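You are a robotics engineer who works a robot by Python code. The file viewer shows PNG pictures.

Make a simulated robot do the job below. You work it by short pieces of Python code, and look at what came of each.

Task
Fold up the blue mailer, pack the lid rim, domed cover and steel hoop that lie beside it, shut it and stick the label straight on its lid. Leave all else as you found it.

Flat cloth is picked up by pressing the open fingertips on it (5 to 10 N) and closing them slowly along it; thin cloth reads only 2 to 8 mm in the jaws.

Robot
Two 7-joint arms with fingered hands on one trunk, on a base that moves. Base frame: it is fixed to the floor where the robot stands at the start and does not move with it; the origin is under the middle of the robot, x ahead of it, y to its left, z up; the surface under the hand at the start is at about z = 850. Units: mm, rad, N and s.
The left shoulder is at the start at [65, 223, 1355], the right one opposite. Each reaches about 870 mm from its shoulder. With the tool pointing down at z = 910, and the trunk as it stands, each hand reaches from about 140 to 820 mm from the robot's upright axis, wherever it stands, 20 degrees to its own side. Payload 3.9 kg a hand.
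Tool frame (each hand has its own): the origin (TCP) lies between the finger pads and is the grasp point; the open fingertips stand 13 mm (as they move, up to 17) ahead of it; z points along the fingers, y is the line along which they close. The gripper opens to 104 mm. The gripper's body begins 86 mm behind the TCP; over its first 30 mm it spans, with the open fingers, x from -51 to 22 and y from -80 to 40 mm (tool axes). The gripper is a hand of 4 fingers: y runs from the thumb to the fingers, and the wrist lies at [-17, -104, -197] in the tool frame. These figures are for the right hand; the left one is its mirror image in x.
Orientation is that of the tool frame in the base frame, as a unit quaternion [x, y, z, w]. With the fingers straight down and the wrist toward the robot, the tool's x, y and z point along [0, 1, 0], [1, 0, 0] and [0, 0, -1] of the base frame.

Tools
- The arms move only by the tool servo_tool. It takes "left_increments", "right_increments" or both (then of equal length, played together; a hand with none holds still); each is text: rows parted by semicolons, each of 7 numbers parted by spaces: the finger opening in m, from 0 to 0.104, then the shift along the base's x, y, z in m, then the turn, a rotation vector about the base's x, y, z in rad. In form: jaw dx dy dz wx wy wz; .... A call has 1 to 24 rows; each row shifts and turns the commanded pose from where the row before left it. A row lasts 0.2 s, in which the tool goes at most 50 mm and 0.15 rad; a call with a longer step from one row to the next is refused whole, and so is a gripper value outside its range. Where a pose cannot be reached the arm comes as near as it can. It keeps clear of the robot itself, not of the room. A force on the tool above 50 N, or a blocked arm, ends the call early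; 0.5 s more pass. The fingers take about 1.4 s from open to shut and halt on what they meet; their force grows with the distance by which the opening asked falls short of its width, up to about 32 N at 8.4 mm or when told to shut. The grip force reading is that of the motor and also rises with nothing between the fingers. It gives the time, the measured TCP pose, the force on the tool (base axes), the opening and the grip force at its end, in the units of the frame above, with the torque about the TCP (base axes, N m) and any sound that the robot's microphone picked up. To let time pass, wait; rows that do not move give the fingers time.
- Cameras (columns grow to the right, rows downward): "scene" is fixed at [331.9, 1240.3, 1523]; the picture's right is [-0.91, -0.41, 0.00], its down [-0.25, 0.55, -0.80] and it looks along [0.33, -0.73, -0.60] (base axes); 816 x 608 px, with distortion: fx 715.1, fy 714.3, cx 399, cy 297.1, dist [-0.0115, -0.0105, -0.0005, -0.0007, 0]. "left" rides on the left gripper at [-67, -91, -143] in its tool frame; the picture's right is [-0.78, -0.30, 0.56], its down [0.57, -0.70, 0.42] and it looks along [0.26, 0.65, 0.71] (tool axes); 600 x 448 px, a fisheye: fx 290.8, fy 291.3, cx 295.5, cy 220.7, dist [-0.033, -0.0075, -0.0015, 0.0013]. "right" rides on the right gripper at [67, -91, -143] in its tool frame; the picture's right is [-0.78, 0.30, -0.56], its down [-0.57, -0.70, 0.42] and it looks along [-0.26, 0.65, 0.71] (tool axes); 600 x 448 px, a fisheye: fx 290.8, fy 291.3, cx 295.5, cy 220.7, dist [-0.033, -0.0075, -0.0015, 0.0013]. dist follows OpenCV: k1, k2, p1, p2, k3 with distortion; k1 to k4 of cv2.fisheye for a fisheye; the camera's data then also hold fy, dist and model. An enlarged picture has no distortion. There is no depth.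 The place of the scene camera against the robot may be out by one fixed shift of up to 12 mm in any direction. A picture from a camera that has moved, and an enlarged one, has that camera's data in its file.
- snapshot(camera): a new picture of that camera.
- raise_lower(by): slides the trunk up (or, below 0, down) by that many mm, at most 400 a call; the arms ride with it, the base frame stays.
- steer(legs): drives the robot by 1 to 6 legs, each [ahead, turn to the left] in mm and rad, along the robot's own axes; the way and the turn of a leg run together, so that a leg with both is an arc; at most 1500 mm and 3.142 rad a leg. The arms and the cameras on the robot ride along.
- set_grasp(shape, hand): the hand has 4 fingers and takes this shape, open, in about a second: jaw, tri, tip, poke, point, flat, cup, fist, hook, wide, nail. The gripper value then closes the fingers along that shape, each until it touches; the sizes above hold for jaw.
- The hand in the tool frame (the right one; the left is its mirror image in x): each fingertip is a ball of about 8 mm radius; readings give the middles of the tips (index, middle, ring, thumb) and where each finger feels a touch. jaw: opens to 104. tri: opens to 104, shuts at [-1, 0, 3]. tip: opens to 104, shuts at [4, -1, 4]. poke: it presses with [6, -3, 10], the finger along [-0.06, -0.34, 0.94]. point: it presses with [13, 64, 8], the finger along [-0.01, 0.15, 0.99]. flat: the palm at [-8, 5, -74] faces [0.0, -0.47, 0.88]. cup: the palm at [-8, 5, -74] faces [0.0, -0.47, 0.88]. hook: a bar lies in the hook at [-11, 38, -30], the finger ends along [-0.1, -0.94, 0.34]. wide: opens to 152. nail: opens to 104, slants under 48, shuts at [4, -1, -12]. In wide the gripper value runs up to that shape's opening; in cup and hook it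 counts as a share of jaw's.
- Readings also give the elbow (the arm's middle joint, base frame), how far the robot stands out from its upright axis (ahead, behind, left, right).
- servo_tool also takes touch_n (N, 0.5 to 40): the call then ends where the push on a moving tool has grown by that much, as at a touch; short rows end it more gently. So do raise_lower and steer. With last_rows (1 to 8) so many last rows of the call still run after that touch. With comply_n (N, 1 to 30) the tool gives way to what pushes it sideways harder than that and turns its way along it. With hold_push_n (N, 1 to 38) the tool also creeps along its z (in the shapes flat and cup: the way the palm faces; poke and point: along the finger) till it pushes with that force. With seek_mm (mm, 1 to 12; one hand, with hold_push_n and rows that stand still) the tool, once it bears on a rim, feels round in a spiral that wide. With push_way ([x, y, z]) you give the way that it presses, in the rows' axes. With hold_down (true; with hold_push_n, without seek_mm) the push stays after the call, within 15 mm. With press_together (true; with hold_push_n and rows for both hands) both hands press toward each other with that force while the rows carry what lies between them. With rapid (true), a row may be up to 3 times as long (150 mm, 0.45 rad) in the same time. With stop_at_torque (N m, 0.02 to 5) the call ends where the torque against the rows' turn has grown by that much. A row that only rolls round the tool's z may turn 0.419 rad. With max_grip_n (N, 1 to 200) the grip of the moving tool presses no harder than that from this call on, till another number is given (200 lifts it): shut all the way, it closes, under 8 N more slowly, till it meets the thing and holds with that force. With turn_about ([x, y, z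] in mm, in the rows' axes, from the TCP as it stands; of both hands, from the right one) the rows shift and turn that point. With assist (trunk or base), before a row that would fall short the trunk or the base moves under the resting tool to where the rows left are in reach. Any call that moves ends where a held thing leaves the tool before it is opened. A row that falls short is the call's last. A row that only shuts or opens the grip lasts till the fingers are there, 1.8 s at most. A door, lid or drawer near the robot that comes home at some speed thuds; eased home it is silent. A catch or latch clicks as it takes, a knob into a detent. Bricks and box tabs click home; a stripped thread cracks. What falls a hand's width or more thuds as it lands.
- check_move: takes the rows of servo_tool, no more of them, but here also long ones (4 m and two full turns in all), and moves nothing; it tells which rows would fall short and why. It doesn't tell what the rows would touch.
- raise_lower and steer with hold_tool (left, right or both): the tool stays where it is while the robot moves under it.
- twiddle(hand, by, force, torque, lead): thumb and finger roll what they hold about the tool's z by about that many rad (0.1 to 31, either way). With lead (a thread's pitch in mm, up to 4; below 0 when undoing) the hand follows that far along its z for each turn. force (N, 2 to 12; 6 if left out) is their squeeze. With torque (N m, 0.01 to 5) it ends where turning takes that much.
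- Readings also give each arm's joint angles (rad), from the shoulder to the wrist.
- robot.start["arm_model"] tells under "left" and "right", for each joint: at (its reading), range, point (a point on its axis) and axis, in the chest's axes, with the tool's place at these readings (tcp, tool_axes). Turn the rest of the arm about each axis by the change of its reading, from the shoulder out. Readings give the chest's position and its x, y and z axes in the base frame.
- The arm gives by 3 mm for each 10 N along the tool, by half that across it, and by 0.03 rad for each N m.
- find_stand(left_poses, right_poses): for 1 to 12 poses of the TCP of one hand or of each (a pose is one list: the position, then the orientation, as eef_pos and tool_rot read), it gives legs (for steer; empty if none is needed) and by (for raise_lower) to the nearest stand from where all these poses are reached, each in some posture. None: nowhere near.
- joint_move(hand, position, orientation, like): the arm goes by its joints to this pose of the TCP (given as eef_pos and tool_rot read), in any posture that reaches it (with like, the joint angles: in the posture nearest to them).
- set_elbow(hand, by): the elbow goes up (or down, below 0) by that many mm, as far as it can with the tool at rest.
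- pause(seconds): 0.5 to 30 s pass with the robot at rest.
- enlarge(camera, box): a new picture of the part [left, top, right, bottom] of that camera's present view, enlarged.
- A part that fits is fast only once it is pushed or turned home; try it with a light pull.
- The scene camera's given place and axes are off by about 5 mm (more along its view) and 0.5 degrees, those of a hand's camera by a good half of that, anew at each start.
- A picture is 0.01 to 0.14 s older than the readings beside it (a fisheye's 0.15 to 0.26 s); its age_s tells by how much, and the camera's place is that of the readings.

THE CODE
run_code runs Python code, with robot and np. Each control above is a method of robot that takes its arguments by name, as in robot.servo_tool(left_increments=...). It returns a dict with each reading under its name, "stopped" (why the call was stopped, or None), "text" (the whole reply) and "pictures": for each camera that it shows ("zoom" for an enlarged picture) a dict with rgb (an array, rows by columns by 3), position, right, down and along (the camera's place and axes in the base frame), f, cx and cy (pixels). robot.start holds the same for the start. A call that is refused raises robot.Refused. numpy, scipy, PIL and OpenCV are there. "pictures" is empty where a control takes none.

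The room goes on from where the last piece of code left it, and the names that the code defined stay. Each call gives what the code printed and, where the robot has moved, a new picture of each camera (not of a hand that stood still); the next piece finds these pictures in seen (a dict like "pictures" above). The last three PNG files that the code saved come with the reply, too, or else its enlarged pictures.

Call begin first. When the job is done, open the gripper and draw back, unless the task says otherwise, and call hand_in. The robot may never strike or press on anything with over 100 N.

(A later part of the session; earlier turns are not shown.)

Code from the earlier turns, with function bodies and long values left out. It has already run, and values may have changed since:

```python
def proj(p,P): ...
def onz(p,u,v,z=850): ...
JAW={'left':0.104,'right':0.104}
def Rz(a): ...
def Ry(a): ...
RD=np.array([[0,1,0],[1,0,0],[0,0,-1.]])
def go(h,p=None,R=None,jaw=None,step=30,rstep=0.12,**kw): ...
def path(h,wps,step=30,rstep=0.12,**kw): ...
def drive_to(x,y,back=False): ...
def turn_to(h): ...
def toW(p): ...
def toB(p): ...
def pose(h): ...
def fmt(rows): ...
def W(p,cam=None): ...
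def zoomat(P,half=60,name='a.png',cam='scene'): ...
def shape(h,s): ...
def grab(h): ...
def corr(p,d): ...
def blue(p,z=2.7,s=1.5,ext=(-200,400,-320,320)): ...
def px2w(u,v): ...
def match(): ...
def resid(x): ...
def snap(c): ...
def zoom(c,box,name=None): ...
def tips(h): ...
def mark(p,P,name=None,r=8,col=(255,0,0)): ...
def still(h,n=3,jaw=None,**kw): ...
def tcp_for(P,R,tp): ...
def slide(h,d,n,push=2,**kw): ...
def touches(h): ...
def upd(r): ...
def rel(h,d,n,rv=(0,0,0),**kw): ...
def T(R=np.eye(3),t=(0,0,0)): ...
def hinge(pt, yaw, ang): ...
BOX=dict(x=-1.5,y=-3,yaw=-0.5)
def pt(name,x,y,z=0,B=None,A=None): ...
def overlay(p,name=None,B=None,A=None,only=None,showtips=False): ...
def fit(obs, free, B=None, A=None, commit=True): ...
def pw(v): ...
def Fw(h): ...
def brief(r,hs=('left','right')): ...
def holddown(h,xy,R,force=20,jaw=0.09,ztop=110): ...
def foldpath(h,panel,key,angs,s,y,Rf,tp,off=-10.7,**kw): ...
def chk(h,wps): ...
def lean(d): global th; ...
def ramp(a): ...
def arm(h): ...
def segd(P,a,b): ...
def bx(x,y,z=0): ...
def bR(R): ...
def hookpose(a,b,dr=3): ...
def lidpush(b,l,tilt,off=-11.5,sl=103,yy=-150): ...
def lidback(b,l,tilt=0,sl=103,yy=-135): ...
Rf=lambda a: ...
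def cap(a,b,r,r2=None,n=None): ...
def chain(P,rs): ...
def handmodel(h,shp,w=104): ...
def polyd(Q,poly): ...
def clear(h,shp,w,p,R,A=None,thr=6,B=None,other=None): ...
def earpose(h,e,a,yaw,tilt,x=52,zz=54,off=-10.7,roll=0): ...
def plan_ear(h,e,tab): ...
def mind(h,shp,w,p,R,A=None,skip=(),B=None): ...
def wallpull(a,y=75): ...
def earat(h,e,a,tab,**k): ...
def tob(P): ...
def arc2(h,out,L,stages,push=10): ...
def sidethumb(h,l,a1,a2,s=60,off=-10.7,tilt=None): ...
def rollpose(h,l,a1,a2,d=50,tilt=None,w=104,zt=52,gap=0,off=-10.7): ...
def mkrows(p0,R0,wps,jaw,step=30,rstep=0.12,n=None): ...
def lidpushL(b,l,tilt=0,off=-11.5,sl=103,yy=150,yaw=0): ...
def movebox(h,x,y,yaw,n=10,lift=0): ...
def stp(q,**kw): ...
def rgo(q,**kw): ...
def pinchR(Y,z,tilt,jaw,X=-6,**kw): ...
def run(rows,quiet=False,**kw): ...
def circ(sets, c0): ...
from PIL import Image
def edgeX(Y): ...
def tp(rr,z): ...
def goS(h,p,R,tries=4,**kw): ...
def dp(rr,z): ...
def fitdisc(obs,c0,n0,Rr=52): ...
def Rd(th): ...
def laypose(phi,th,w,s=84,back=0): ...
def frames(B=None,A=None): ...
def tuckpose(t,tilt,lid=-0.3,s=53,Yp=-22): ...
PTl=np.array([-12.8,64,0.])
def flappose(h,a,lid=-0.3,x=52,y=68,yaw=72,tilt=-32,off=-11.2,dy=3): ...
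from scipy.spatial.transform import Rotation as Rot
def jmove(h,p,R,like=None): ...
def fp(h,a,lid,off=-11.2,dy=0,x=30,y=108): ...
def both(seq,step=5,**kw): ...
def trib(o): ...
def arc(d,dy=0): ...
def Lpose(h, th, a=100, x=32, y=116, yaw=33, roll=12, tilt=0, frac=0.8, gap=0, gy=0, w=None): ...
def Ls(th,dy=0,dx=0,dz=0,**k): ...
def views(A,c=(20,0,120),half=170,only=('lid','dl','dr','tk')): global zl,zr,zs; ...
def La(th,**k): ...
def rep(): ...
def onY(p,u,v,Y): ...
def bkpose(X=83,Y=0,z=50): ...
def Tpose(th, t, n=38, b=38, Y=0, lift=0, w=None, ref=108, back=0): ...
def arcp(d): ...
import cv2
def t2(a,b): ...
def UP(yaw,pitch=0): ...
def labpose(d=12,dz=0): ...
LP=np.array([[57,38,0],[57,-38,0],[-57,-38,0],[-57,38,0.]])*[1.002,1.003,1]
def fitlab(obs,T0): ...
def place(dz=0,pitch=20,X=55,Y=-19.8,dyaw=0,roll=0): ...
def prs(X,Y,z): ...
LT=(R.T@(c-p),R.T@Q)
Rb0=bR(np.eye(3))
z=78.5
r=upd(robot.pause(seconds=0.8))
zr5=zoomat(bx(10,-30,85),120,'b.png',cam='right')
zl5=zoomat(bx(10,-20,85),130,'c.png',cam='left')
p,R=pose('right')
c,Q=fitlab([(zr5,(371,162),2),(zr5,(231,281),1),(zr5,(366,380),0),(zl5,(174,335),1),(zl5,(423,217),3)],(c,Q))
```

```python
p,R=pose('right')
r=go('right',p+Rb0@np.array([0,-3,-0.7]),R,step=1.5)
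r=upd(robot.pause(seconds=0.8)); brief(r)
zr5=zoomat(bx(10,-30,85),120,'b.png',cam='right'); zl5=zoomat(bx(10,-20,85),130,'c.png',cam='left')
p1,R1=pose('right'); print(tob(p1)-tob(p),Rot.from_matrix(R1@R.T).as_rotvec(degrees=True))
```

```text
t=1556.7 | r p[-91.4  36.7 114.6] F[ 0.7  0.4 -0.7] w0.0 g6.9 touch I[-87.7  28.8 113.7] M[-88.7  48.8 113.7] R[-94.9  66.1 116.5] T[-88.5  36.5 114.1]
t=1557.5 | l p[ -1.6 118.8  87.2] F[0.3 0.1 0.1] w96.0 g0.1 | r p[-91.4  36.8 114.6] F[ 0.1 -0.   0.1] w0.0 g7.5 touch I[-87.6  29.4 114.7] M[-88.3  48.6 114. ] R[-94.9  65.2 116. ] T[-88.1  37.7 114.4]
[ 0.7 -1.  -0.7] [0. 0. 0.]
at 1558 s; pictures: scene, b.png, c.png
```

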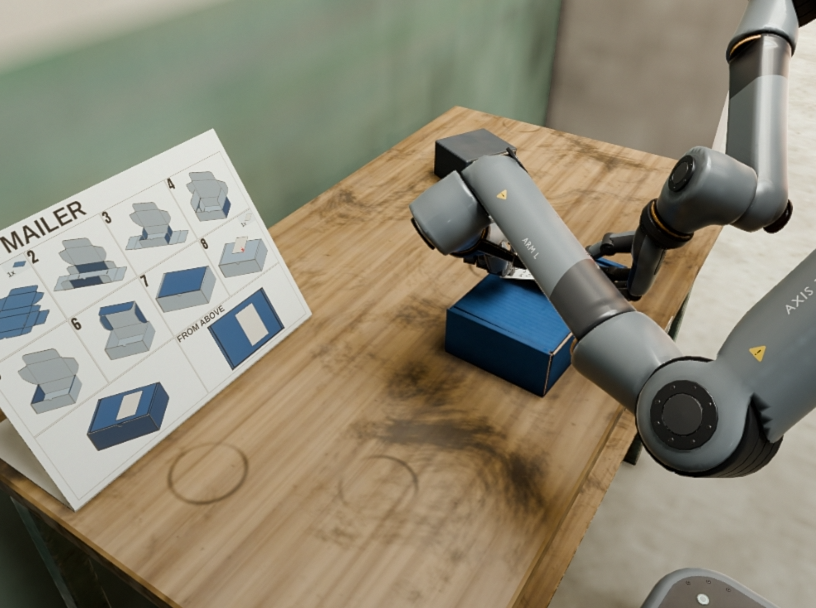

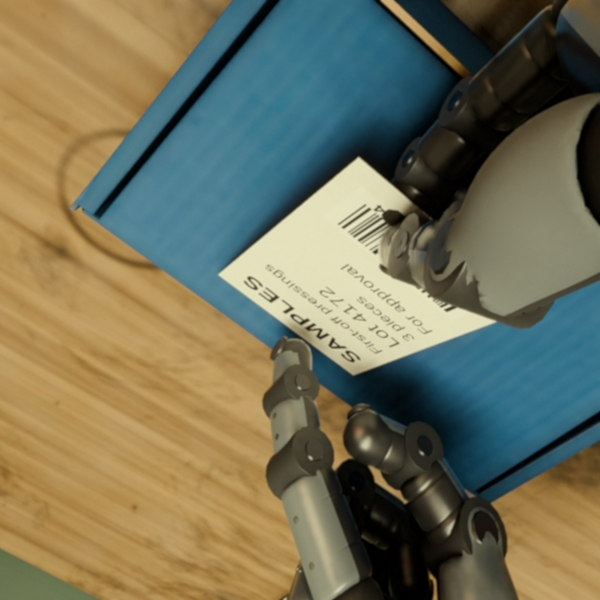

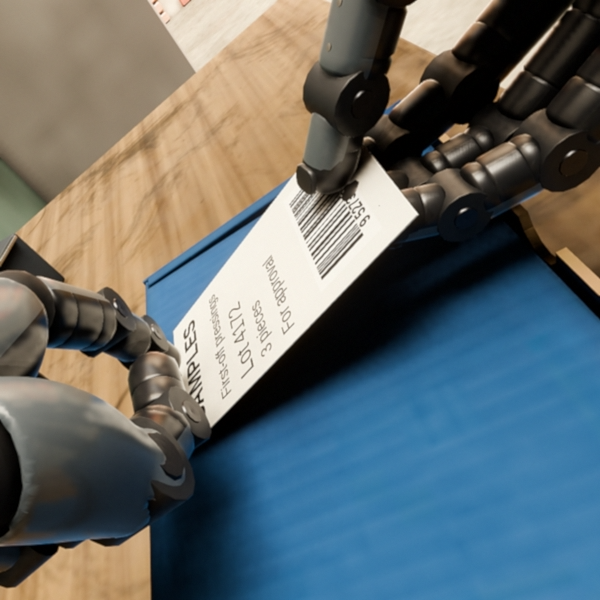

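```python
a,b=tob(onz(zr5,219,274,z)),tob(onz(zr5,355,375,z)); bxr=tob(onz(zr5,72,207,76.5)); e1,e2=tob(onz(zr5,96,219,78)),tob(onz(zr5,335,394,78))
print(a,b,bxr,e1,e2,'side gap',a[1]-bxr[1],'back gap',e2[0]-b[0])
al=tob(onz(zl5,172,333,z)); print(al,'side gap L',al[1]+124.2)
if 60.5<a[1]-bxr[1]<66.3:
    r=go('left',*prs(50,-19,92),step=3)
    r=go('left',*prs(50,-19,84),step=1.5,touch_n=2)
    r=still('left',5,hold_push_n=4,hold_down=True,push_way=[0,0,-1])
    rep()
    r=upd(robot.pause(seconds=0.6)); brief(r)
    zr5=zoomat(bx(10,-30,85),120,'b.png',cam='right'); zl5=zoomat(bx(10,-20,85),130,'c.png',cam='left')
```

```text
[ 59.3 -58.8  78.5] [59.6 18.4 78.5] [  79.3 -122.4   76.5] [  75.3 -111.8   78. ] [76.5 20.1 78. ] side gap 63.62247292718592 back gap 16.897802266438887
[ 58.7 -59.6  78.5] side gap L 64.60180488535434
t=1558.6 | l p[ -3.4 117.3  82.3] F[0.5 0.4 0. ] w96.0 g0.1
t=1560.7 STOP:stopped in row 7 (left hand): the force on the tool changed by as much as was asked; the commanded p | l p[ -3.6 120.6  77.5] F[0.3 0.7 2.4] w0.1 g0.0 touch I[-2.3 56.5 82.8]
t=1561.8 | l p[ -4.9 118.7  75.9] F[0.6 1.2 2.9] w0.1 g0.1 touch I[-3.3 54.8 82.3] | left_hold=4
left [array([ 49., -18.,  87.]), array([ 57.,  64., 130.]), array([ 76.,  71., 134.]), array([ 37.,  18., 107.])] touch [array([ 47., -18.,  82.]), None, None, None]
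right [array([-41., -36., 108.]), array([-42., -18., 108.]), array([-47.,   0., 109.]), array([-36., -28., 121.])] touch [array([-39., -37., 113.]), array([-41., -17., 114.]), array([-44.,  -0., 116.]), array([-39., -29., 115.])]
t=1562.5 | l p[ -4.9 118.3  75.6] F[1.1 0.8 2.9] w96.1 g0.0 touch I[-3.9 52.5 81.6] | r p[-91.7  36.8 114.7] F[-0.3 -0.3 -0.5] w0.0 g6.7 touch I[-86.9  28.9 113.7] M[-89.9  48.4 114.4] R[-95.5  66.2 116.3] T[-88.6  37.3 115. ] | left_hold=4
at 1562 s; pictures: scene, left, b.png, c.png
```

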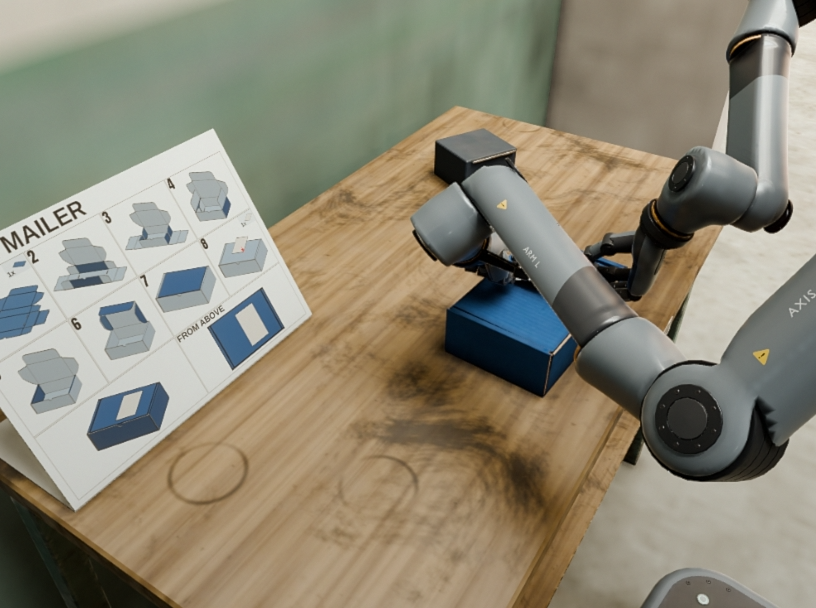

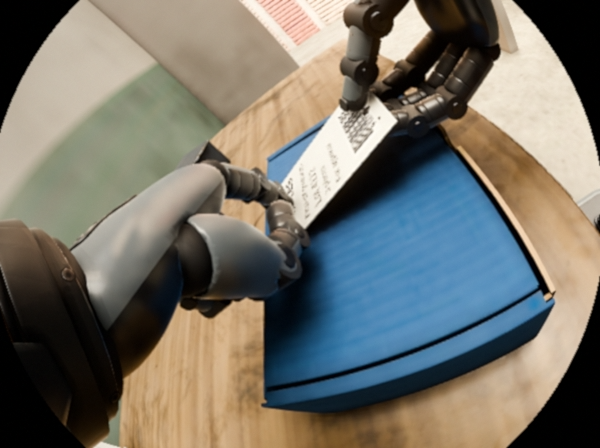

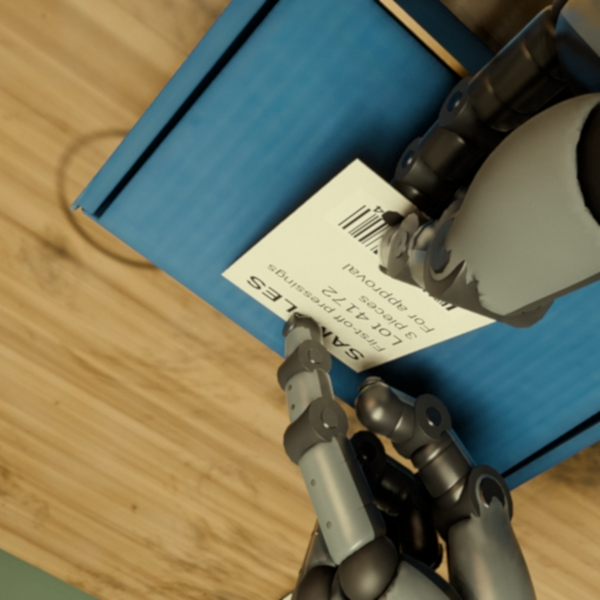

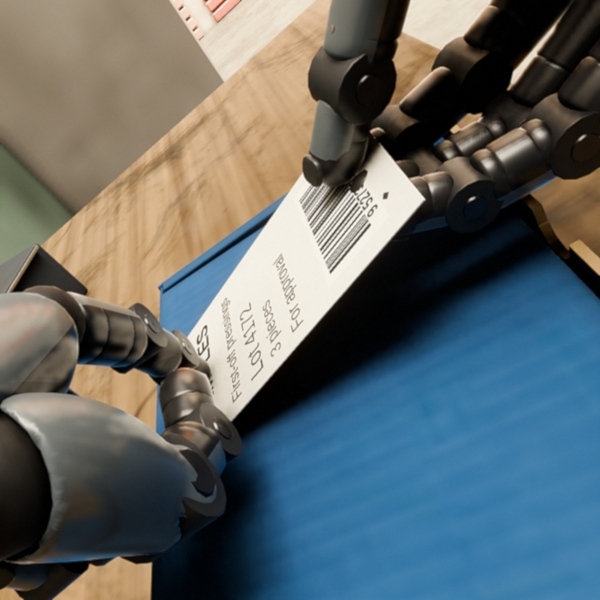

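```python
r=run({'right':[[0.010,0,0,0,0,0,0]]*3})
rep()
p,R=pose('right')
r=goS('right',p+Rb0@np.array([-12,0,-1]),R,step=1.5)
r=goS('right',p+Rb0@np.array([-32,0,0]),R,step=3)
r=upd(robot.pause(seconds=0.8)); brief(r); rep()
zr5=zoomat(bx(0,-30,80),120,'b.png',cam='right'); zl5=zoomat(bx(0,-20,80),130,'c.png',cam='left')
```

```text
t=1564.3 | r p[-91.5  36.7 114.7] F[-0.2 -0.  -0.2] w11.3 g0.0 touch I[-90.7  28.  109.2] | left_hold=4
left [array([ 48., -18.,  88.]), array([ 58.,  64., 130.]), array([ 76.,  71., 134.]), array([ 37.,  18., 107.])] touch [array([ 47., -18.,  82.]), None, None, None]
right [array([-45., -39., 103.]), array([-46., -19., 100.]), array([-51.,   1., 100.]), array([-34., -27., 125.])] touch [array([-43., -38., 109.]), None, None, None]
t=1566.7 | r p[-103.4   34.1  113.7] F[-0.4 -1.  -0.8] w11.3 g0.0 | left_hold=4
t=1568.5 | r p[-122.8   34.4  114.1] F[-0.5  0.7  0.4] w10.0 g0.0 | left_hold=4
t=1569.3 | l p[ -4.8 119.4  71.1] F[-0.6  1.   3.3] w0.0 g0.0 touch I[-2.5 55.9 76.1] | r p[-122.7   34.6  114.1] F[-0.1 -0.1  0.2] w10.0 g0.1 | left_hold=4
left [array([ 47., -17.,  83.]), array([ 57.,  65., 125.]), array([ 76.,  72., 130.]), array([ 37.,  19., 102.])] touch [array([ 47., -17.,  76.]), None, None, None]
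right [array([-75., -37., 101.]), array([-77., -19.,  99.]), array([-82.,   1.,  99.]), array([-65., -27., 125.])] touch []
at 1569 s; pictures: scene, right, left, b.png, c.png
```

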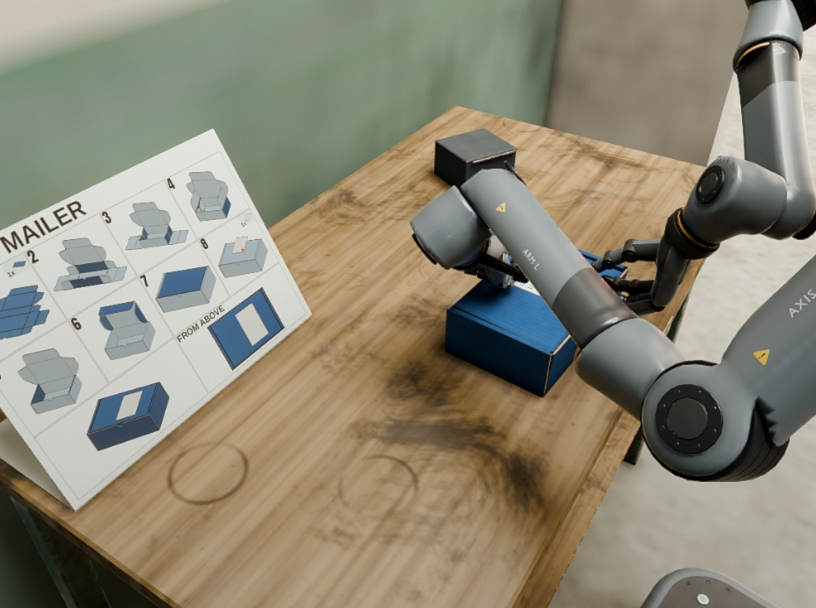

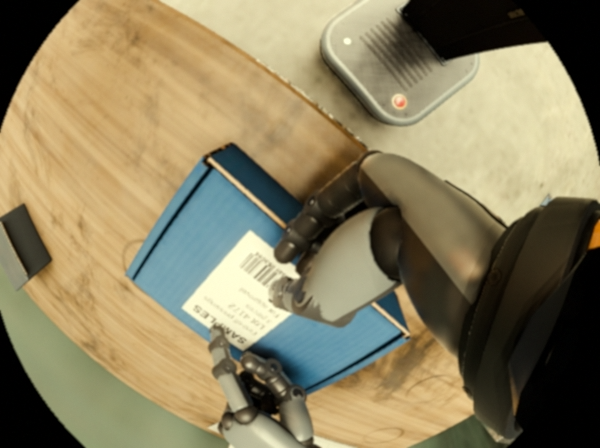

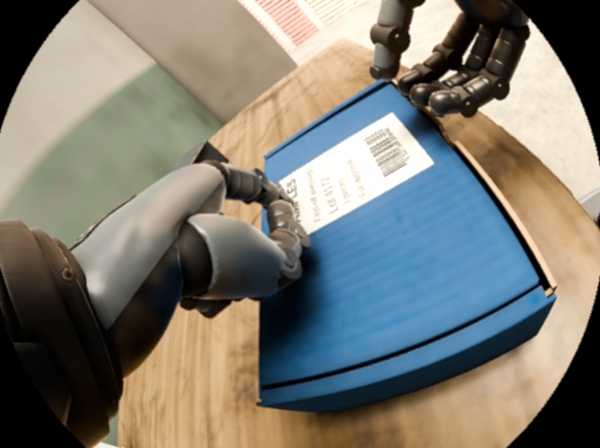

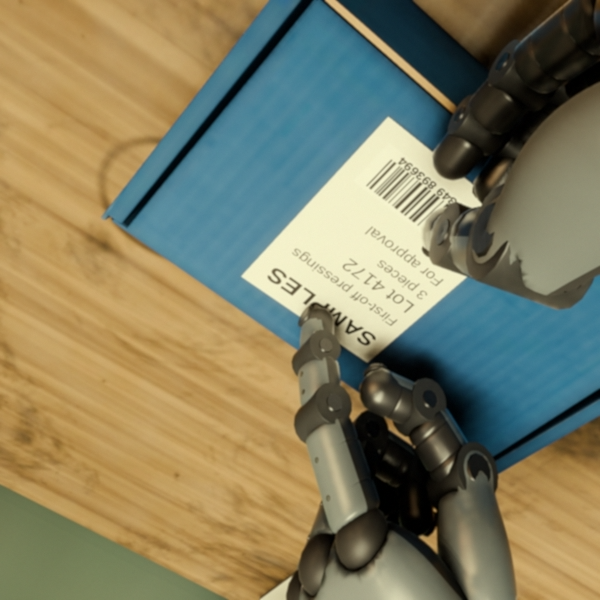

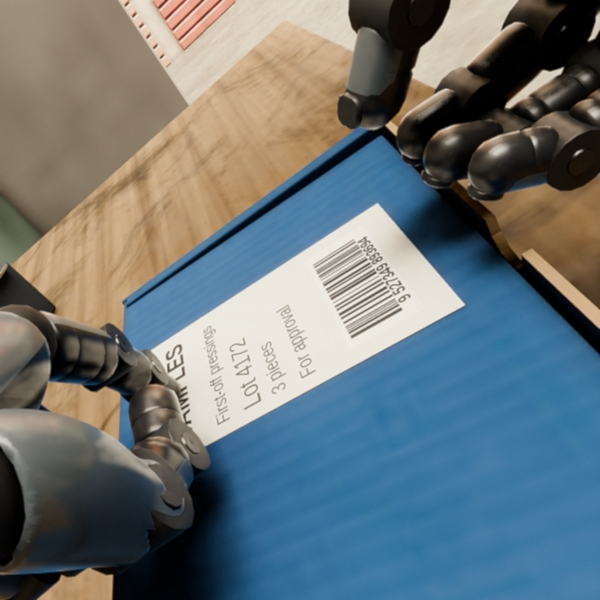

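```python
lz=lambda X:76.9+X*0.022
def onlid(pc,u,v):
    P=tob(onz(pc,u,v,77)); return tob(onz(pc,u,v,lz(P[0])+0.3)).round(1)
NR,FR,FL=onlid(zr5,390,117),onlid(zr5,242,276),onlid(zr5,369,363); print(NR,FR,FL)
print('box BR',tob(onz(zr5,104,217,76.5)),'lid BR',onlid(zr5,126,228),'lid right edge',onlid(zr5,312,0),'back edge',onlid(zr5,290,340))
print('angle long',np.degrees(np.arctan2(FR[1]-NR[1],FR[0]-NR[0])))
print('L',onlid(zl5,378,204),onlid(zl5,465,306),onlid(zl5,207,445),onlid(zl5,152,350))
```

```text
[-58.8 -59.1  75.9] [ 55.3 -56.4  78.5] [54.  20.5 78.4]
box BR [  77.2 -121.4   76.5] lid BR [  72.1 -110.5   78.8] lid right edge [ -74.9 -110.7   75.5] back edge [ 71.5 -16.6  78.8]
angle long 1.3555630098455886
L [-56.5 -59.   76. ] [-58.5  15.1  75.9] [32.  16.4 77.9] [ 55.5 -58.1  78.4]
at 1569 s; pictures: none, as the robot has not moved
```

```python
p,R=pose('right'); r=go('right',p+Rb0@np.array([-50,-10,45]),R,step=15)
r=still('left',4,hold_push_n=8,push_way=[0,0,-1])
def dab(X,Y,F=8):
    p,R=pose('left'); goS('left',p+[0,0,12],R,step=6,quiet=True)
    goS('left',*prs(X,Y,94),step=15,quiet=True)
    r=go('left',*prs(X,Y,80),step=2.5,touch_n=2.5,quiet=True)
    r=still('left',5,hold_push_n=F,push_way=[0,0,-1])
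    t=touches('left'); print('   ->',X,Y,t and [None if x is None else tob(x).round(0) for x in t])
for X,Y in[(0,-19),(-45,-19)]: dab(X,Y)
p,R=pose('left'); goS('left',p+[0,0,40],R,step=10)
r=upd(robot.pause(seconds=0.8))
zr5=zoomat(bx(0,-30,80),110,'b.png',cam='right'); zl5=zoomat(bx(0,-20,80),130,'c.png',cam='left')
```

```text
t=1570.8 | r p[-172.3   22.   160.1] F[-0.6  0.   0.3] w10.0 g0.1 | left_hold=4
t=1571.9 | l p[ -6.  119.5  70.2] F[-0.6  1.   6.7] w0.0 g0.1 touch I[-3.  56.3 77.2]
t=1577.4 | l p[-53.8 114.1  67.5] F[-0.5  0.8  5.3] w0.0 g0.2 touch I[-50.3  50.5  76. ]
   -> 0 -19 [array([ -1., -19.,  76.]), None, None, None]
t=1582.7 | l p[-97.5 111.   66.9] F[-0.6  1.2  4.9] w0.0 g0.1 touch I[-94.2  46.8  73.8]
   -> -45 -19 [array([-45., -19.,  74.]), None, None, None]
t=1584.0 | l p[-97.3 109.7 102.5] F[ 0.8  1.  -0.3] w0.0 g0.0
at 1585 s; pictures: scene, right, left, b.png, c.png
```

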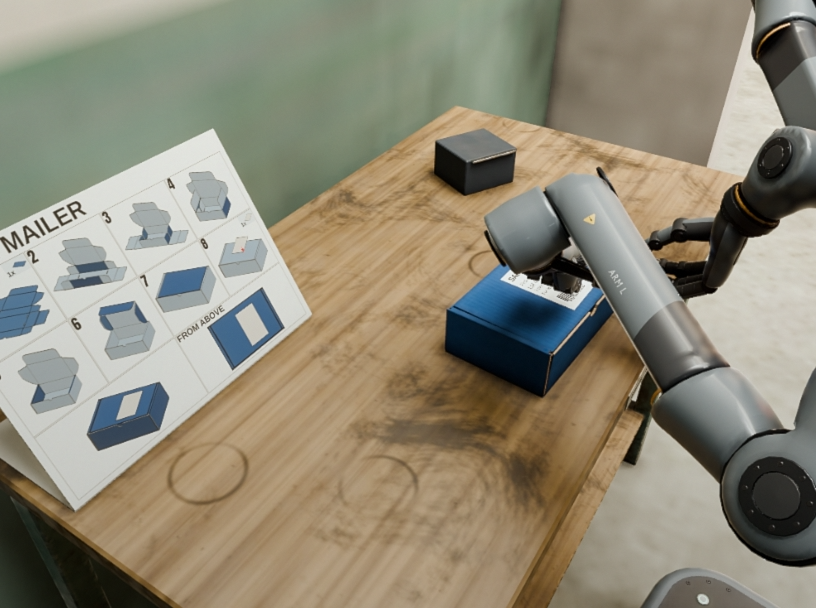

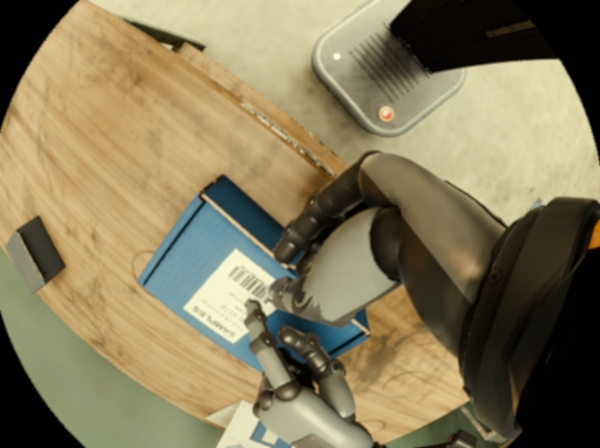

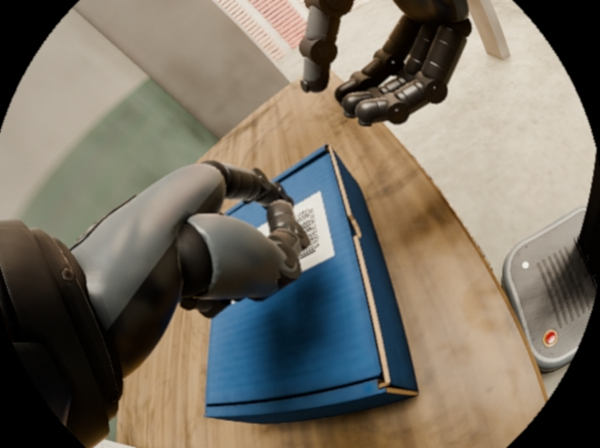

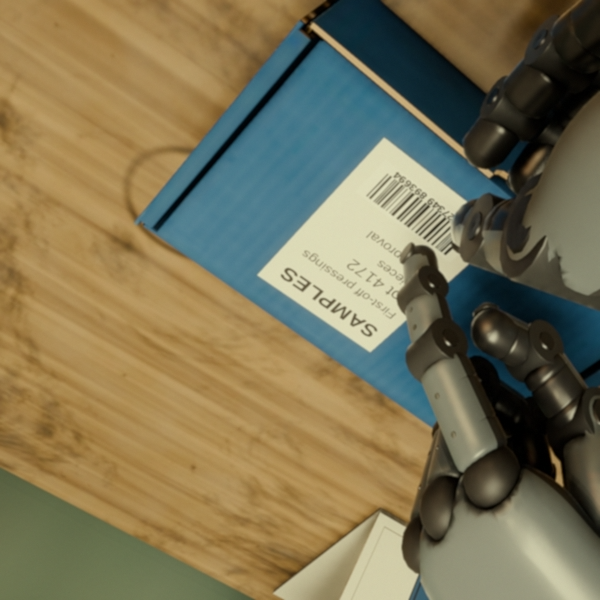

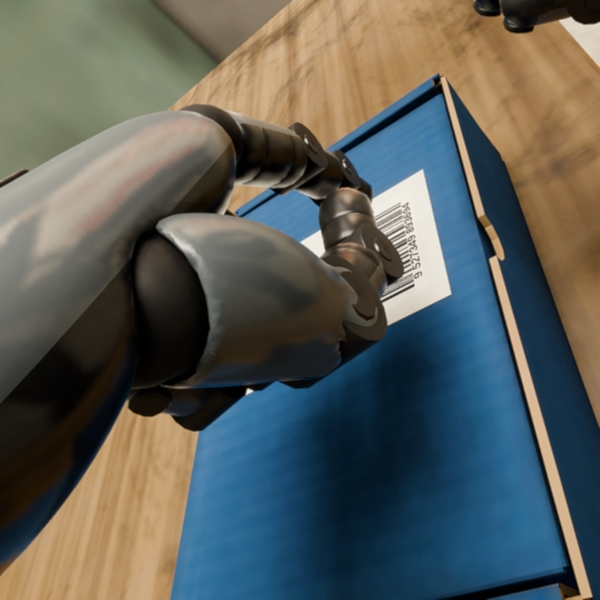

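```python
def dab(X,Y,F=10):
    p,R=pose('left')
    if p[2]<78: goS('left',p+[0,0,14],R,step=7,quiet=True)
    goS('left',*prs(X,Y,92),step=15,quiet=True)
    go('left',*prs(X,Y,83),step=3,quiet=True)
    r=run({'left':[[JAW['left'],0,0,0,0,0,0]]*10},quiet=True,hold_push_n=F,push_way=[0,0,-1])
    t=touches('left'); print(X,Y,r['stopped'],Fw('left').round(1),t and [None if x is None else tob(x).round(0) for x in t])
for X,Y in[(-47,-48),(-47,9),(-1,9),(-1,-48),(45,-47),(45,10),(22,-19),(-1,-19),(-24,-19)]: dab(X,Y)
p,R=pose('left'); goS('left',p+[0,0,40],R,step=10)
r=go('left',*prs(30,80,170),step=20)
r=upd(robot.pause(seconds=0.8))
zr5=zoomat(bx(0,-30,80),110,'b.png',cam='right'); zl5=zoomat(bx(0,0,80),110,'c.png',cam='left')
```

```text
-47 -48 None [-0.   2.5 10.7] [array([-46., -49.,  74.]), None, None, None]
-47 9 None [-1.6  2.  10.5] [array([-47.,   8.,  75.]), None, None, None]
-1 9 None [-0.5  1.5  9.9] [array([-2., 10., 77.]), None, None, None]
-1 -48 None [-1.   1.1 10.9] [array([ -2., -46.,  76.]), None, None, None]
45 -47 None [-2.2  3.  10.6] [array([ 46., -46.,  77.]), None, None, None]
45 10 None [-1.3  2.4 11.6] [array([45., 11., 76.]), None, None, None]
22 -19 None [-0.1  2.1 11. ] [array([ 22., -18.,  76.]), None, None, None]
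-1 -19 None [-0.5  0.4 10. ] [array([ -1., -19.,  76.]), None, None, None]
-24 -19 None [-1.7  2.4  9.6] [array([-23., -20.,  76.]), None, None, None]
t=1634.0 | l p[-78.1 111.  101.5] F[-0.1 -0.8 -0.5] w95.7 g0.1
t=1635.9 | l p[-30.2 216.5 159.8] F[ 0.3  1.  -0.5] w95.7 g0.2
at 1637 s; pictures: scene, left, b.png, c.png
```

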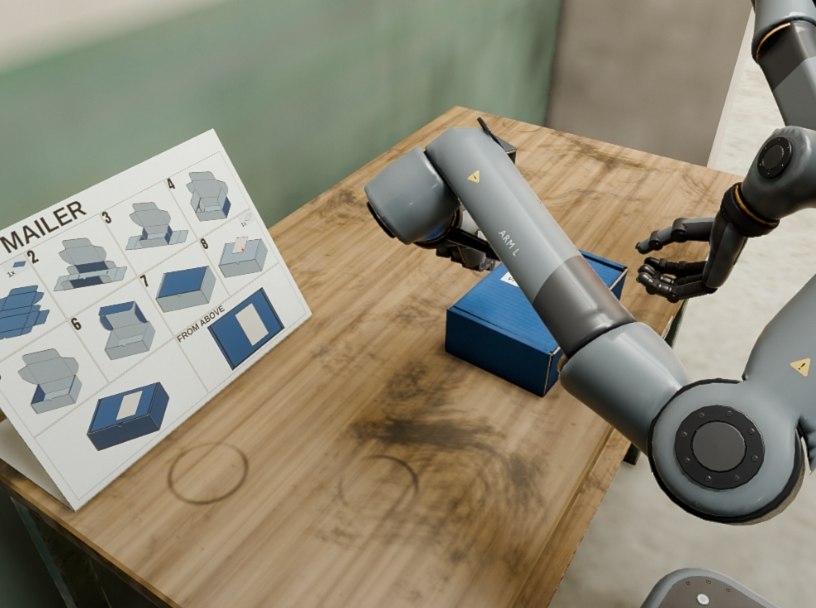

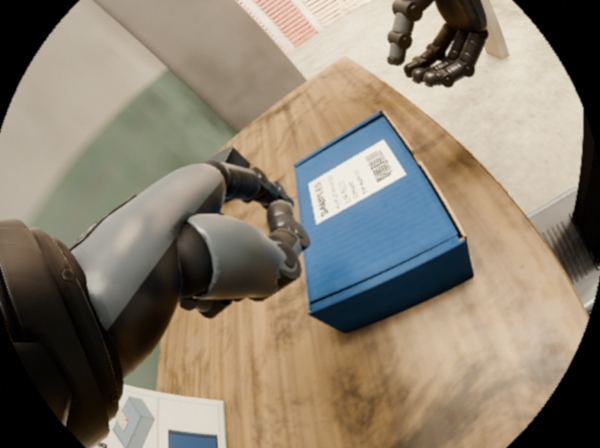

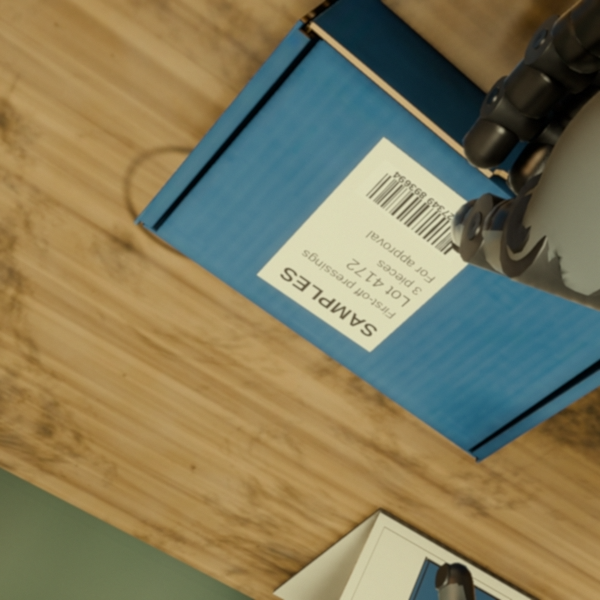

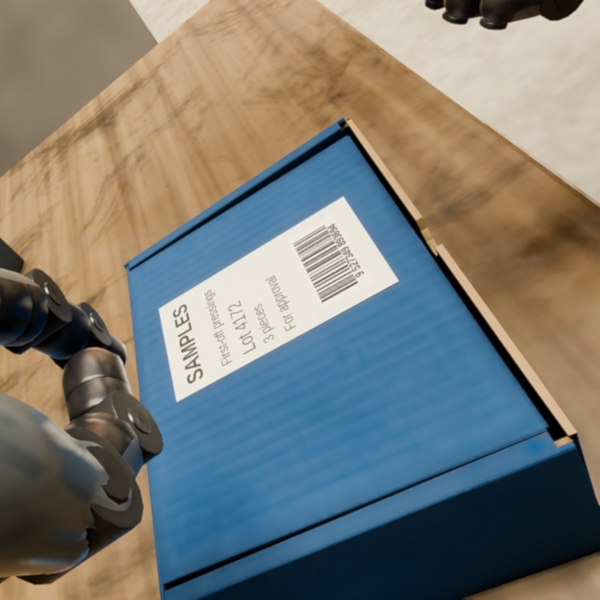

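```python
zr_a=zr5
goS('left',*prs(40,-15,110),step=20,quiet=True)
dab(40,-15,F=4)
d=Rb0@np.array([0,-1.0,0])/1000
for k in range(2):
    r=run({'left':[[JAW['left'],*d,0,0,0]]*4},hold_push_n=4,push_way=[0,0,-1])
p,R=pose('left'); goS('left',p+[0,0,30],R,step=10)
r=go('left',*prs(30,80,170),step=20)
r=upd(robot.pause(seconds=0.8))
zr5=zoomat(bx(0,-30,80),110,'b.png',cam='right')
def labcorners(pc,seeds):
    g=cv2.cvtColor(pc['rgb'],cv2.COLOR_RGB2GRAY).astype(np.float32)
    return cv2.cornerSubPix(g,np.float32(seeds).reshape(-1,1,2),(5,5),(-1,-1),(3,30,0.01)).reshape(-1,2)
sd=[(385,138),(258,275),(370,351),(137,222),(477,461)]
print(labcorners(zr_a,sd).round(1),labcorners(zr5,sd).round(1))
```

```text
40 -15 None [-0.6  1.   4.6] [array([ 40., -15.,  78.]), None, None, None]
t=1643.4 | l p[-13.6 118.4  71.1] F[-0.4  1.   4.9] w96.3 g0.1 touch I[-10.2  56.6  77.5]
t=1644.5 | l p[-12.2 114.7  71.6] F[0.1 0.7 2.5] w0.2 g0.1 touch I[-8.8 51.1 76.9]
t=1645.4 | l p[-12.9 113.  100.8] F[-0.8  0.3  0.7] w95.9 g0.0
t=1647.0 | l p[-30.8 217.5 157.1] F[ 1.4 -0.1  1.3] w95.9 g0.0
[[383.1 136.5]
 [256.1 274.3]
 [369.4 351.7]
 [136.  222.7]
 [476.1 461.7]] [[383.2 136.5]
 [256.1 274.3]
 [369.3 351.7]
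 [135.7 222.8]
 [475.7 461.7]]
at 1648 s; pictures: scene, b.png
```

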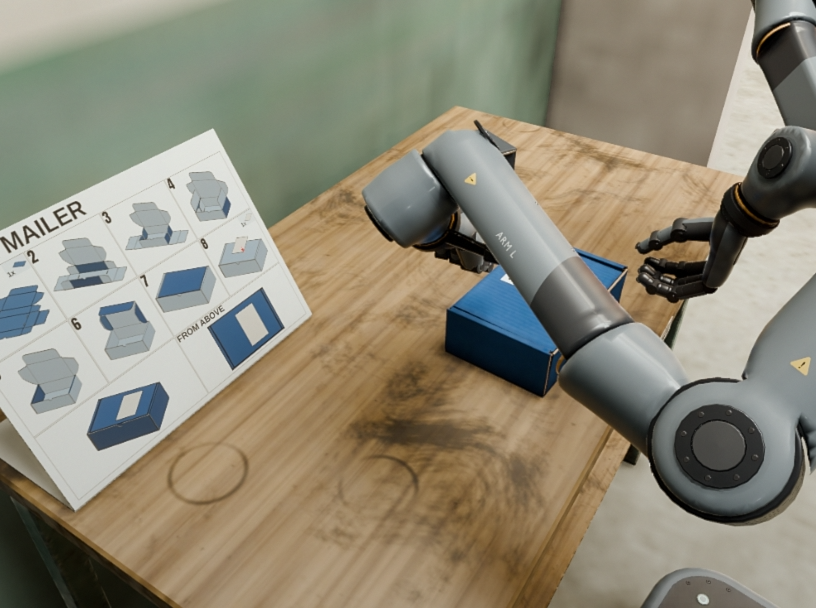

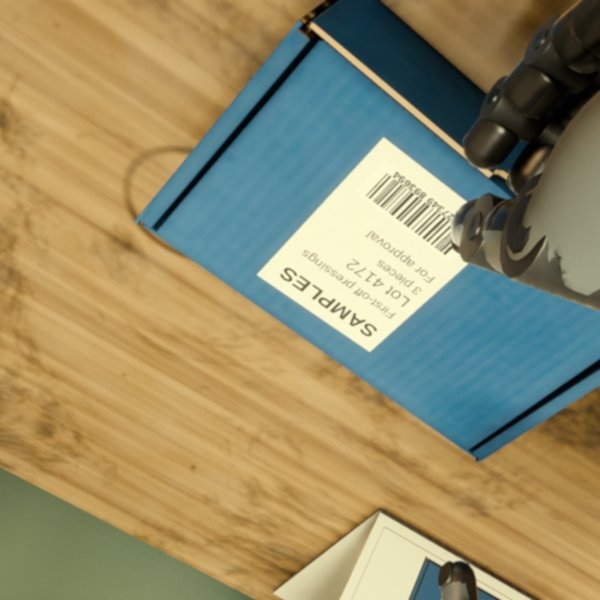

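```python
goS('left',*prs(47,9,110),step=20,quiet=True)
dab(47,9,F=6)
def stroke(X,Y):
    P=tob(pose('left')[0]+pose('left')[1]@PTl); d=np.array([X-P[0],Y-P[1],(X-P[0])*0.022]); n=max(2,int(np.ceil(np.linalg.norm(d)/5)))
    dw=Rb0@d/n/1000
    r=run({'left':[[JAW['left'],*dw,0,0,0]]*n},quiet=True,hold_push_n=6,push_way=[0,0,-1])
    t=touches('left'); print(X,Y,r['stopped'],Fw('left').round(1),t and [None if x is None else tob(x).round(0) for x in t]); return r
for X,Y in[(-48,8),(-48,-10),(47,-9),(47,-27),(-48,-28),(-48,-47),(47,-46)]:
    r=stroke(X,Y)
    if r['stopped']: break
p,R=pose('left'); goS('left',p+[0,0,35],R,step=10)
r=go('left',*prs(30,80,170),step=20)
r=upd(robot.pause(seconds=0.8))
zr5=zoomat(bx(0,-30,80),110,'b.png',cam='right')
print(labcorners(zr5,sd).round(1))
```

```text
47 9 None [-0.1  1.1  4.3] [array([47.,  8., 76.]), None, None, None]
-48 8 None [1.1 0.5 5.4] [array([-46.,   8.,  75.]), None, None, None]
-48 -10 None [-0.8  2.8  7.5] [array([-51.,  -6.,  76.]), None, None, None]
47 -9 None [-2.9  0.6  6.6] [array([46., -9., 78.]), None, None, None]
47 -27 None [0.3 2.8 5. ] [array([ 49., -23.,  77.]), None, None, None]
-48 -28 None [1.3 1.5 5.9] [array([-46., -29.,  75.]), None, None, None]
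-48 -47 None [0.6 2.2 3.8] [array([-50., -42.,  74.]), None, None, None]
47 -46 None [-3.4  1.3  7.1] [array([ 46., -46.,  76.]), None, None, None]
t=1676.6 | l p[ -5.4  88.8 102.4] F[0.5 0.8 0.1] w95.9 g0.1
t=1678.7 | l p[-31.1 216.2 159.7] F[ 0.5  0.7 -0.4] w95.9 g0.1
[[383.4 136.7]
 [256.5 274.5]
 [369.7 351.8]
 [136.2 222.8]
 [476.3 461.7]]
at 1679 s; pictures: scene, b.png
```

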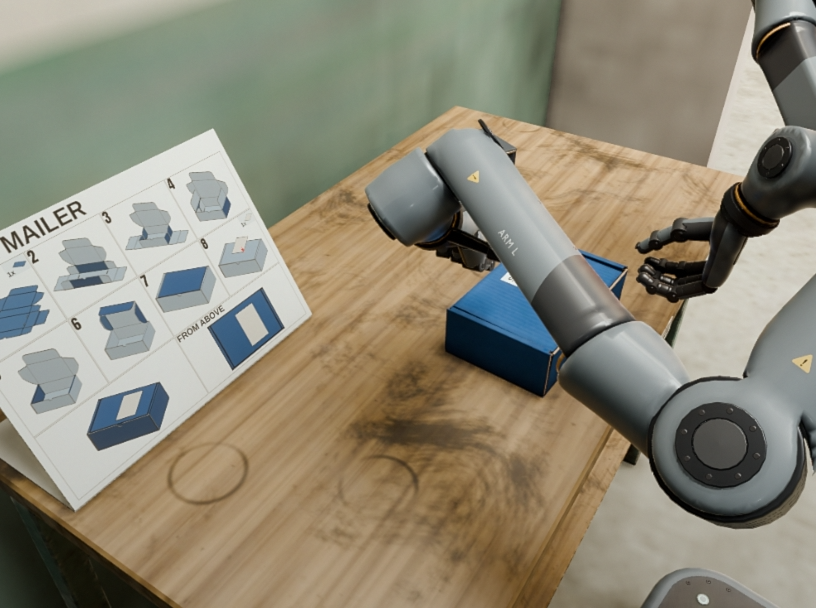

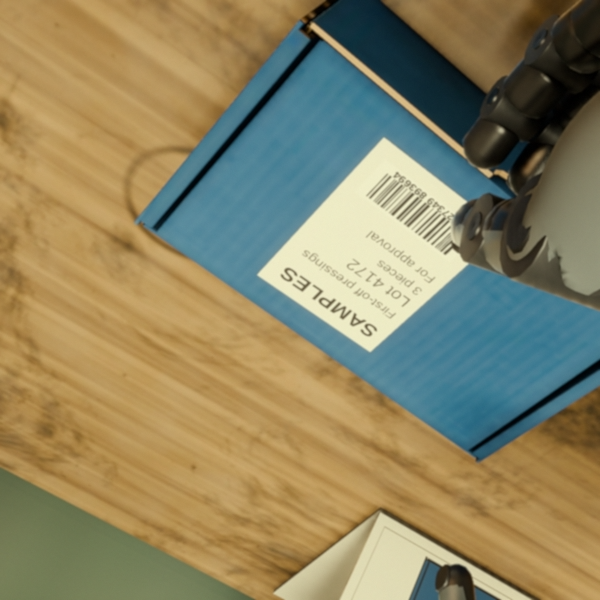

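```python
tl=(np.array([-80,350,135.]),Rz(-70)@Ry(-40)@RD); p,R=pose('right'); tr=(np.array([-130,-190,230.]),R)
chk('left',[(np.array([-50,320,190.]),Rz(-72)@Ry(-25)@RD),tl]); chk('right',[(p+[0,-60,60],R),tr])
r=path('right',[(p+[0,-60,60],R),(tr[0],tr[1],0.104)],step=20,max_grip_n=200)
r=path('left',[(np.array([-50,320,190.]),Rz(-72)@Ry(-25)@RD),tl],step=20)
shape('left','jaw')
za=zoomat(bx(0,0,60),115,'a.png')
r=upd(robot.pause(seconds=25)); brief(r)
zs6=zoomat(bx(0,0,60),115,'a.png')
print('change',np.abs(cv2.GaussianBlur(za['rgb'].astype(np.float32),(7,7),0)-cv2.GaussianBlur(zs6['rgb'].astype(np.float32),(7,7),0)).max())
# view from above, mailer axes, 3 px per mm, front edge at the bottom
u,v=np.meshgrid(np.arange(840),np.arange(600)); Yb=(420-u)/3.; Xb=(300-v)/3.
P=np.stack([Xb,Yb,0*Xb],-1).reshape(-1,3)@Rz(BOX['yaw']).T+[BOX['x'],BOX['y'],0]; P[:,2]=(77+Xb*0.02).ravel()
uv=np.array(proj(zs6,P),np.float32).reshape(600,840,2)
top=cv2.remap(zs6['rgb'],uv[...,0],uv[...,1],cv2.INTER_LINEAR); Image.fromarray(top).save('b.png')
m=(top.min(2)>170).astype(np.uint8); cs,_=cv2.findContours(m,cv2.RETR_EXTERNAL,cv2.CHAIN_APPROX_NONE); cn=max(cs,key=cv2.contourArea); (cx_,cy_),(w_,h_),an=cv2.minAreaRect(cn)
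print('label centre X,Y',(300-cy_)/3,(420-cx_)/3,'size',w_/3,h_/3,'angle',an)
```

```text
every row is in reach
left fingertips at the last pose, as now bent (base frame): [[537.0, 631.0, 1025.0], [557.0, 722.0, 1023.0], [575.0, 728.0, 1025.0], [530.0, 673.0, 1024.0]]
right hand would fall short: row 2 (row 2: the arm would meet the robot's body; short by 130.0 mm and 0.0 rad; another posture of the arm reaches the last pose; with assist the robot looks for a place from which the rows are in reach)
right fingertips at the last pose, as now bent (base frame): [[338.0, 169.0, 1067.0], [341.0, 188.0, 1065.0], [340.0, 208.0, 1065.0], [350.0, 177.0, 1090.0]]
t=1681.6 | r p[-163.1  -68.5  223.5] F[ 0.3 -0.6  0.4] w28.9 g0.1 | right hand out of reach, approached as far as the arm can=row 7 (row 7: the arm would meet the robot's body; short by 9.0 mm and 0.0 rad)
t=1684.0 | l p[-81.7 348.6 134.5] F[ 0.9 -0.5  0.1] w95.9 g0.1
left jaw [[-11.4, 57.0, 2.5], [10.8, 55.4, 4.8], [33.6, 49.1, 2.1], [-0.8, -54.8, 3.0]] 94.3 None
t=1710.2 | l p[-81.5 348.6 134.4] F[ 0. -0.  0.] w100.9 g0.1 | r p[-162.3  -67.9  222.6] F[0. 0. 0.] w30.5 g0.1
change 107.09448
label centre X,Y -1.1872762044270833 -21.777303059895832 size 114.84423828125 75.86531066894531 angle 89.24115753173828
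at 1710 s; pictures: scene, right, left, a.png, b.png
```

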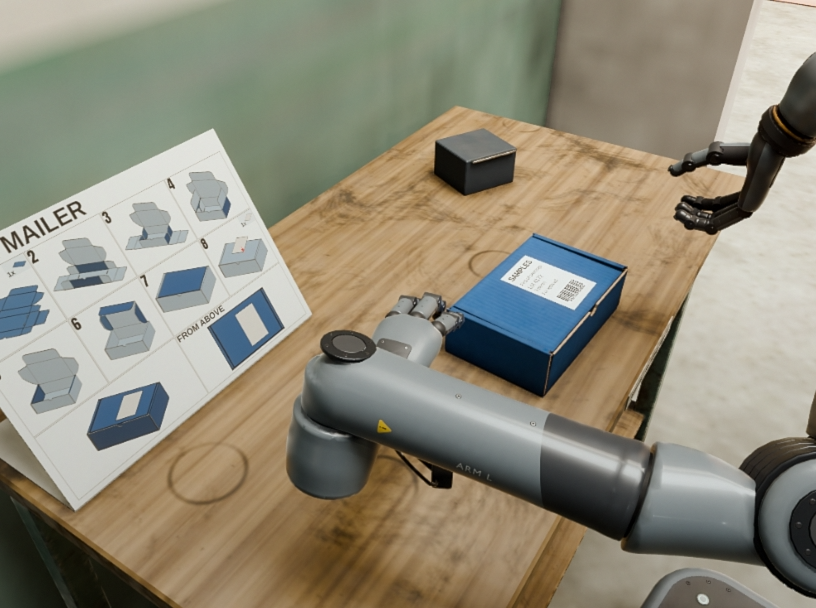

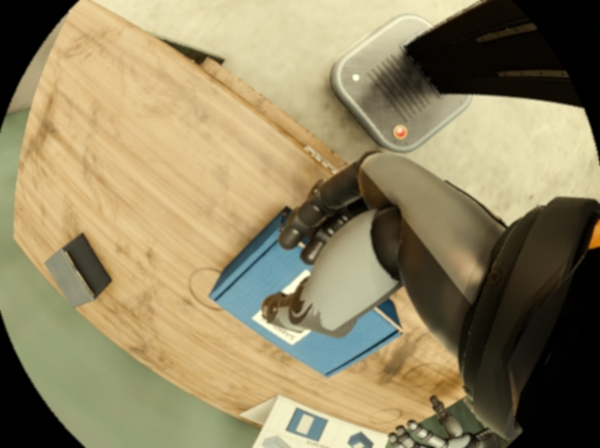

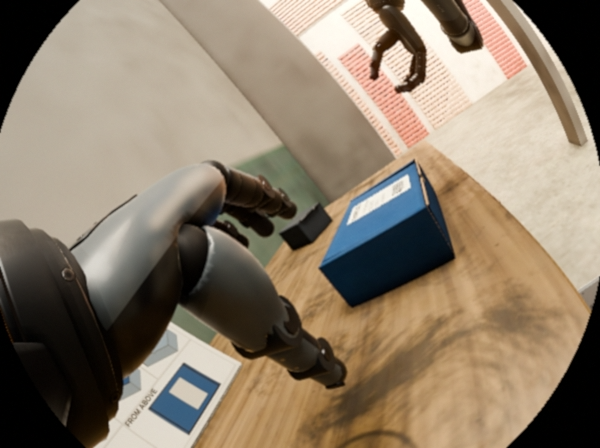

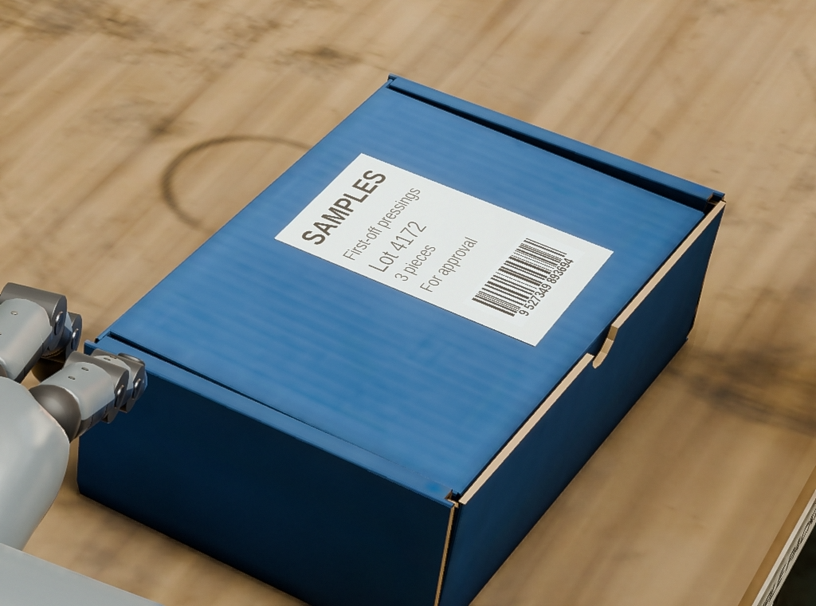

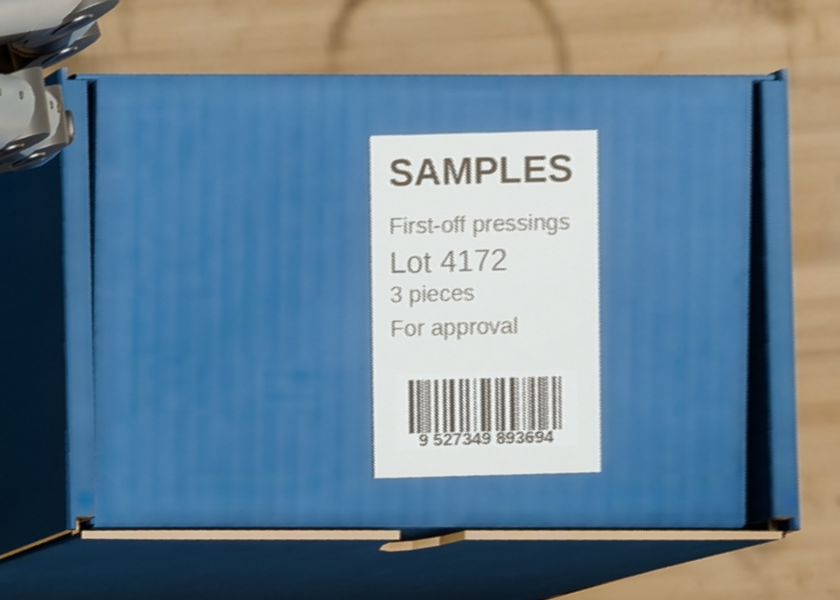

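```python
D=np.abs(cv2.GaussianBlur(za['rgb'].astype(np.float32),(7,7),0)-cv2.GaussianBlur(zs6['rgb'].astype(np.float32),(7,7),0)).max(2)
print('change away from the fingers',D[:,200:].max())
p,R=pose('right'); w1=[(p+[70,-30,20],R),(np.array([-40,-220,260.]),Rz(-15)@R)]
chk('right',w1); chk('left',[(np.array([-80,380,230.]),Rz(-60)@Ry(-25)@RD)])
```

```text
change away from the fingers 2.0690918
every row is in reach
right fingertips at the last pose, as now bent (base frame): [[407.0, 116.0, 1087.0], [415.0, 134.0, 1085.0], [420.0, 155.0, 1084.0], [431.0, 120.0, 1130.0]]
every row is in reach
left fingertips at the last pose, as now bent (base frame): [[559.0, 654.0, 1104.0], [581.0, 658.0, 1102.0], [604.0, 666.0, 1106.0], [546.0, 763.0, 1055.0]]
at 1710 s; pictures: scene
```

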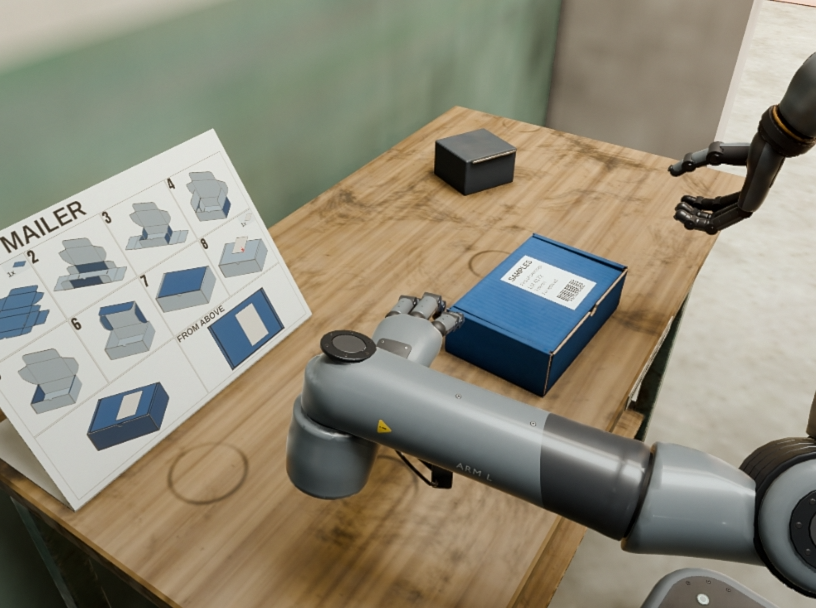

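```python
r=path('right',[(w1[0][0],w1[0][1],0.104),w1[1]],step=20)
r=go('left',np.array([-80,380,230.]),Rz(-60)@Ry(-25)@RD,jaw=0.104,step=20)
r=upd(robot.pause(seconds=3)); brief(r)
zl7=zoomat(bx(0,0,60),90,'c.png',cam='left')
```

```text
t=1713.0 | r p[ -43.8 -220.4  257.3] F[0.4 0.2 0.5] w96.0 g0.1
t=1714.7 | l p[-79.4 382.  230.2] F[-0.2 -0.6 -0.3] w100.9 g0.0
t=1717.7 | l p[-79.6 381.7 230.5] F[0. 0. 0.] w100.9 g0.1 | r p[ -43.7 -220.2  257.2] F[ 0.  -0.1  0.1] w96.0 g0.1
at 1718 s; pictures: scene, right, left, c.png
```

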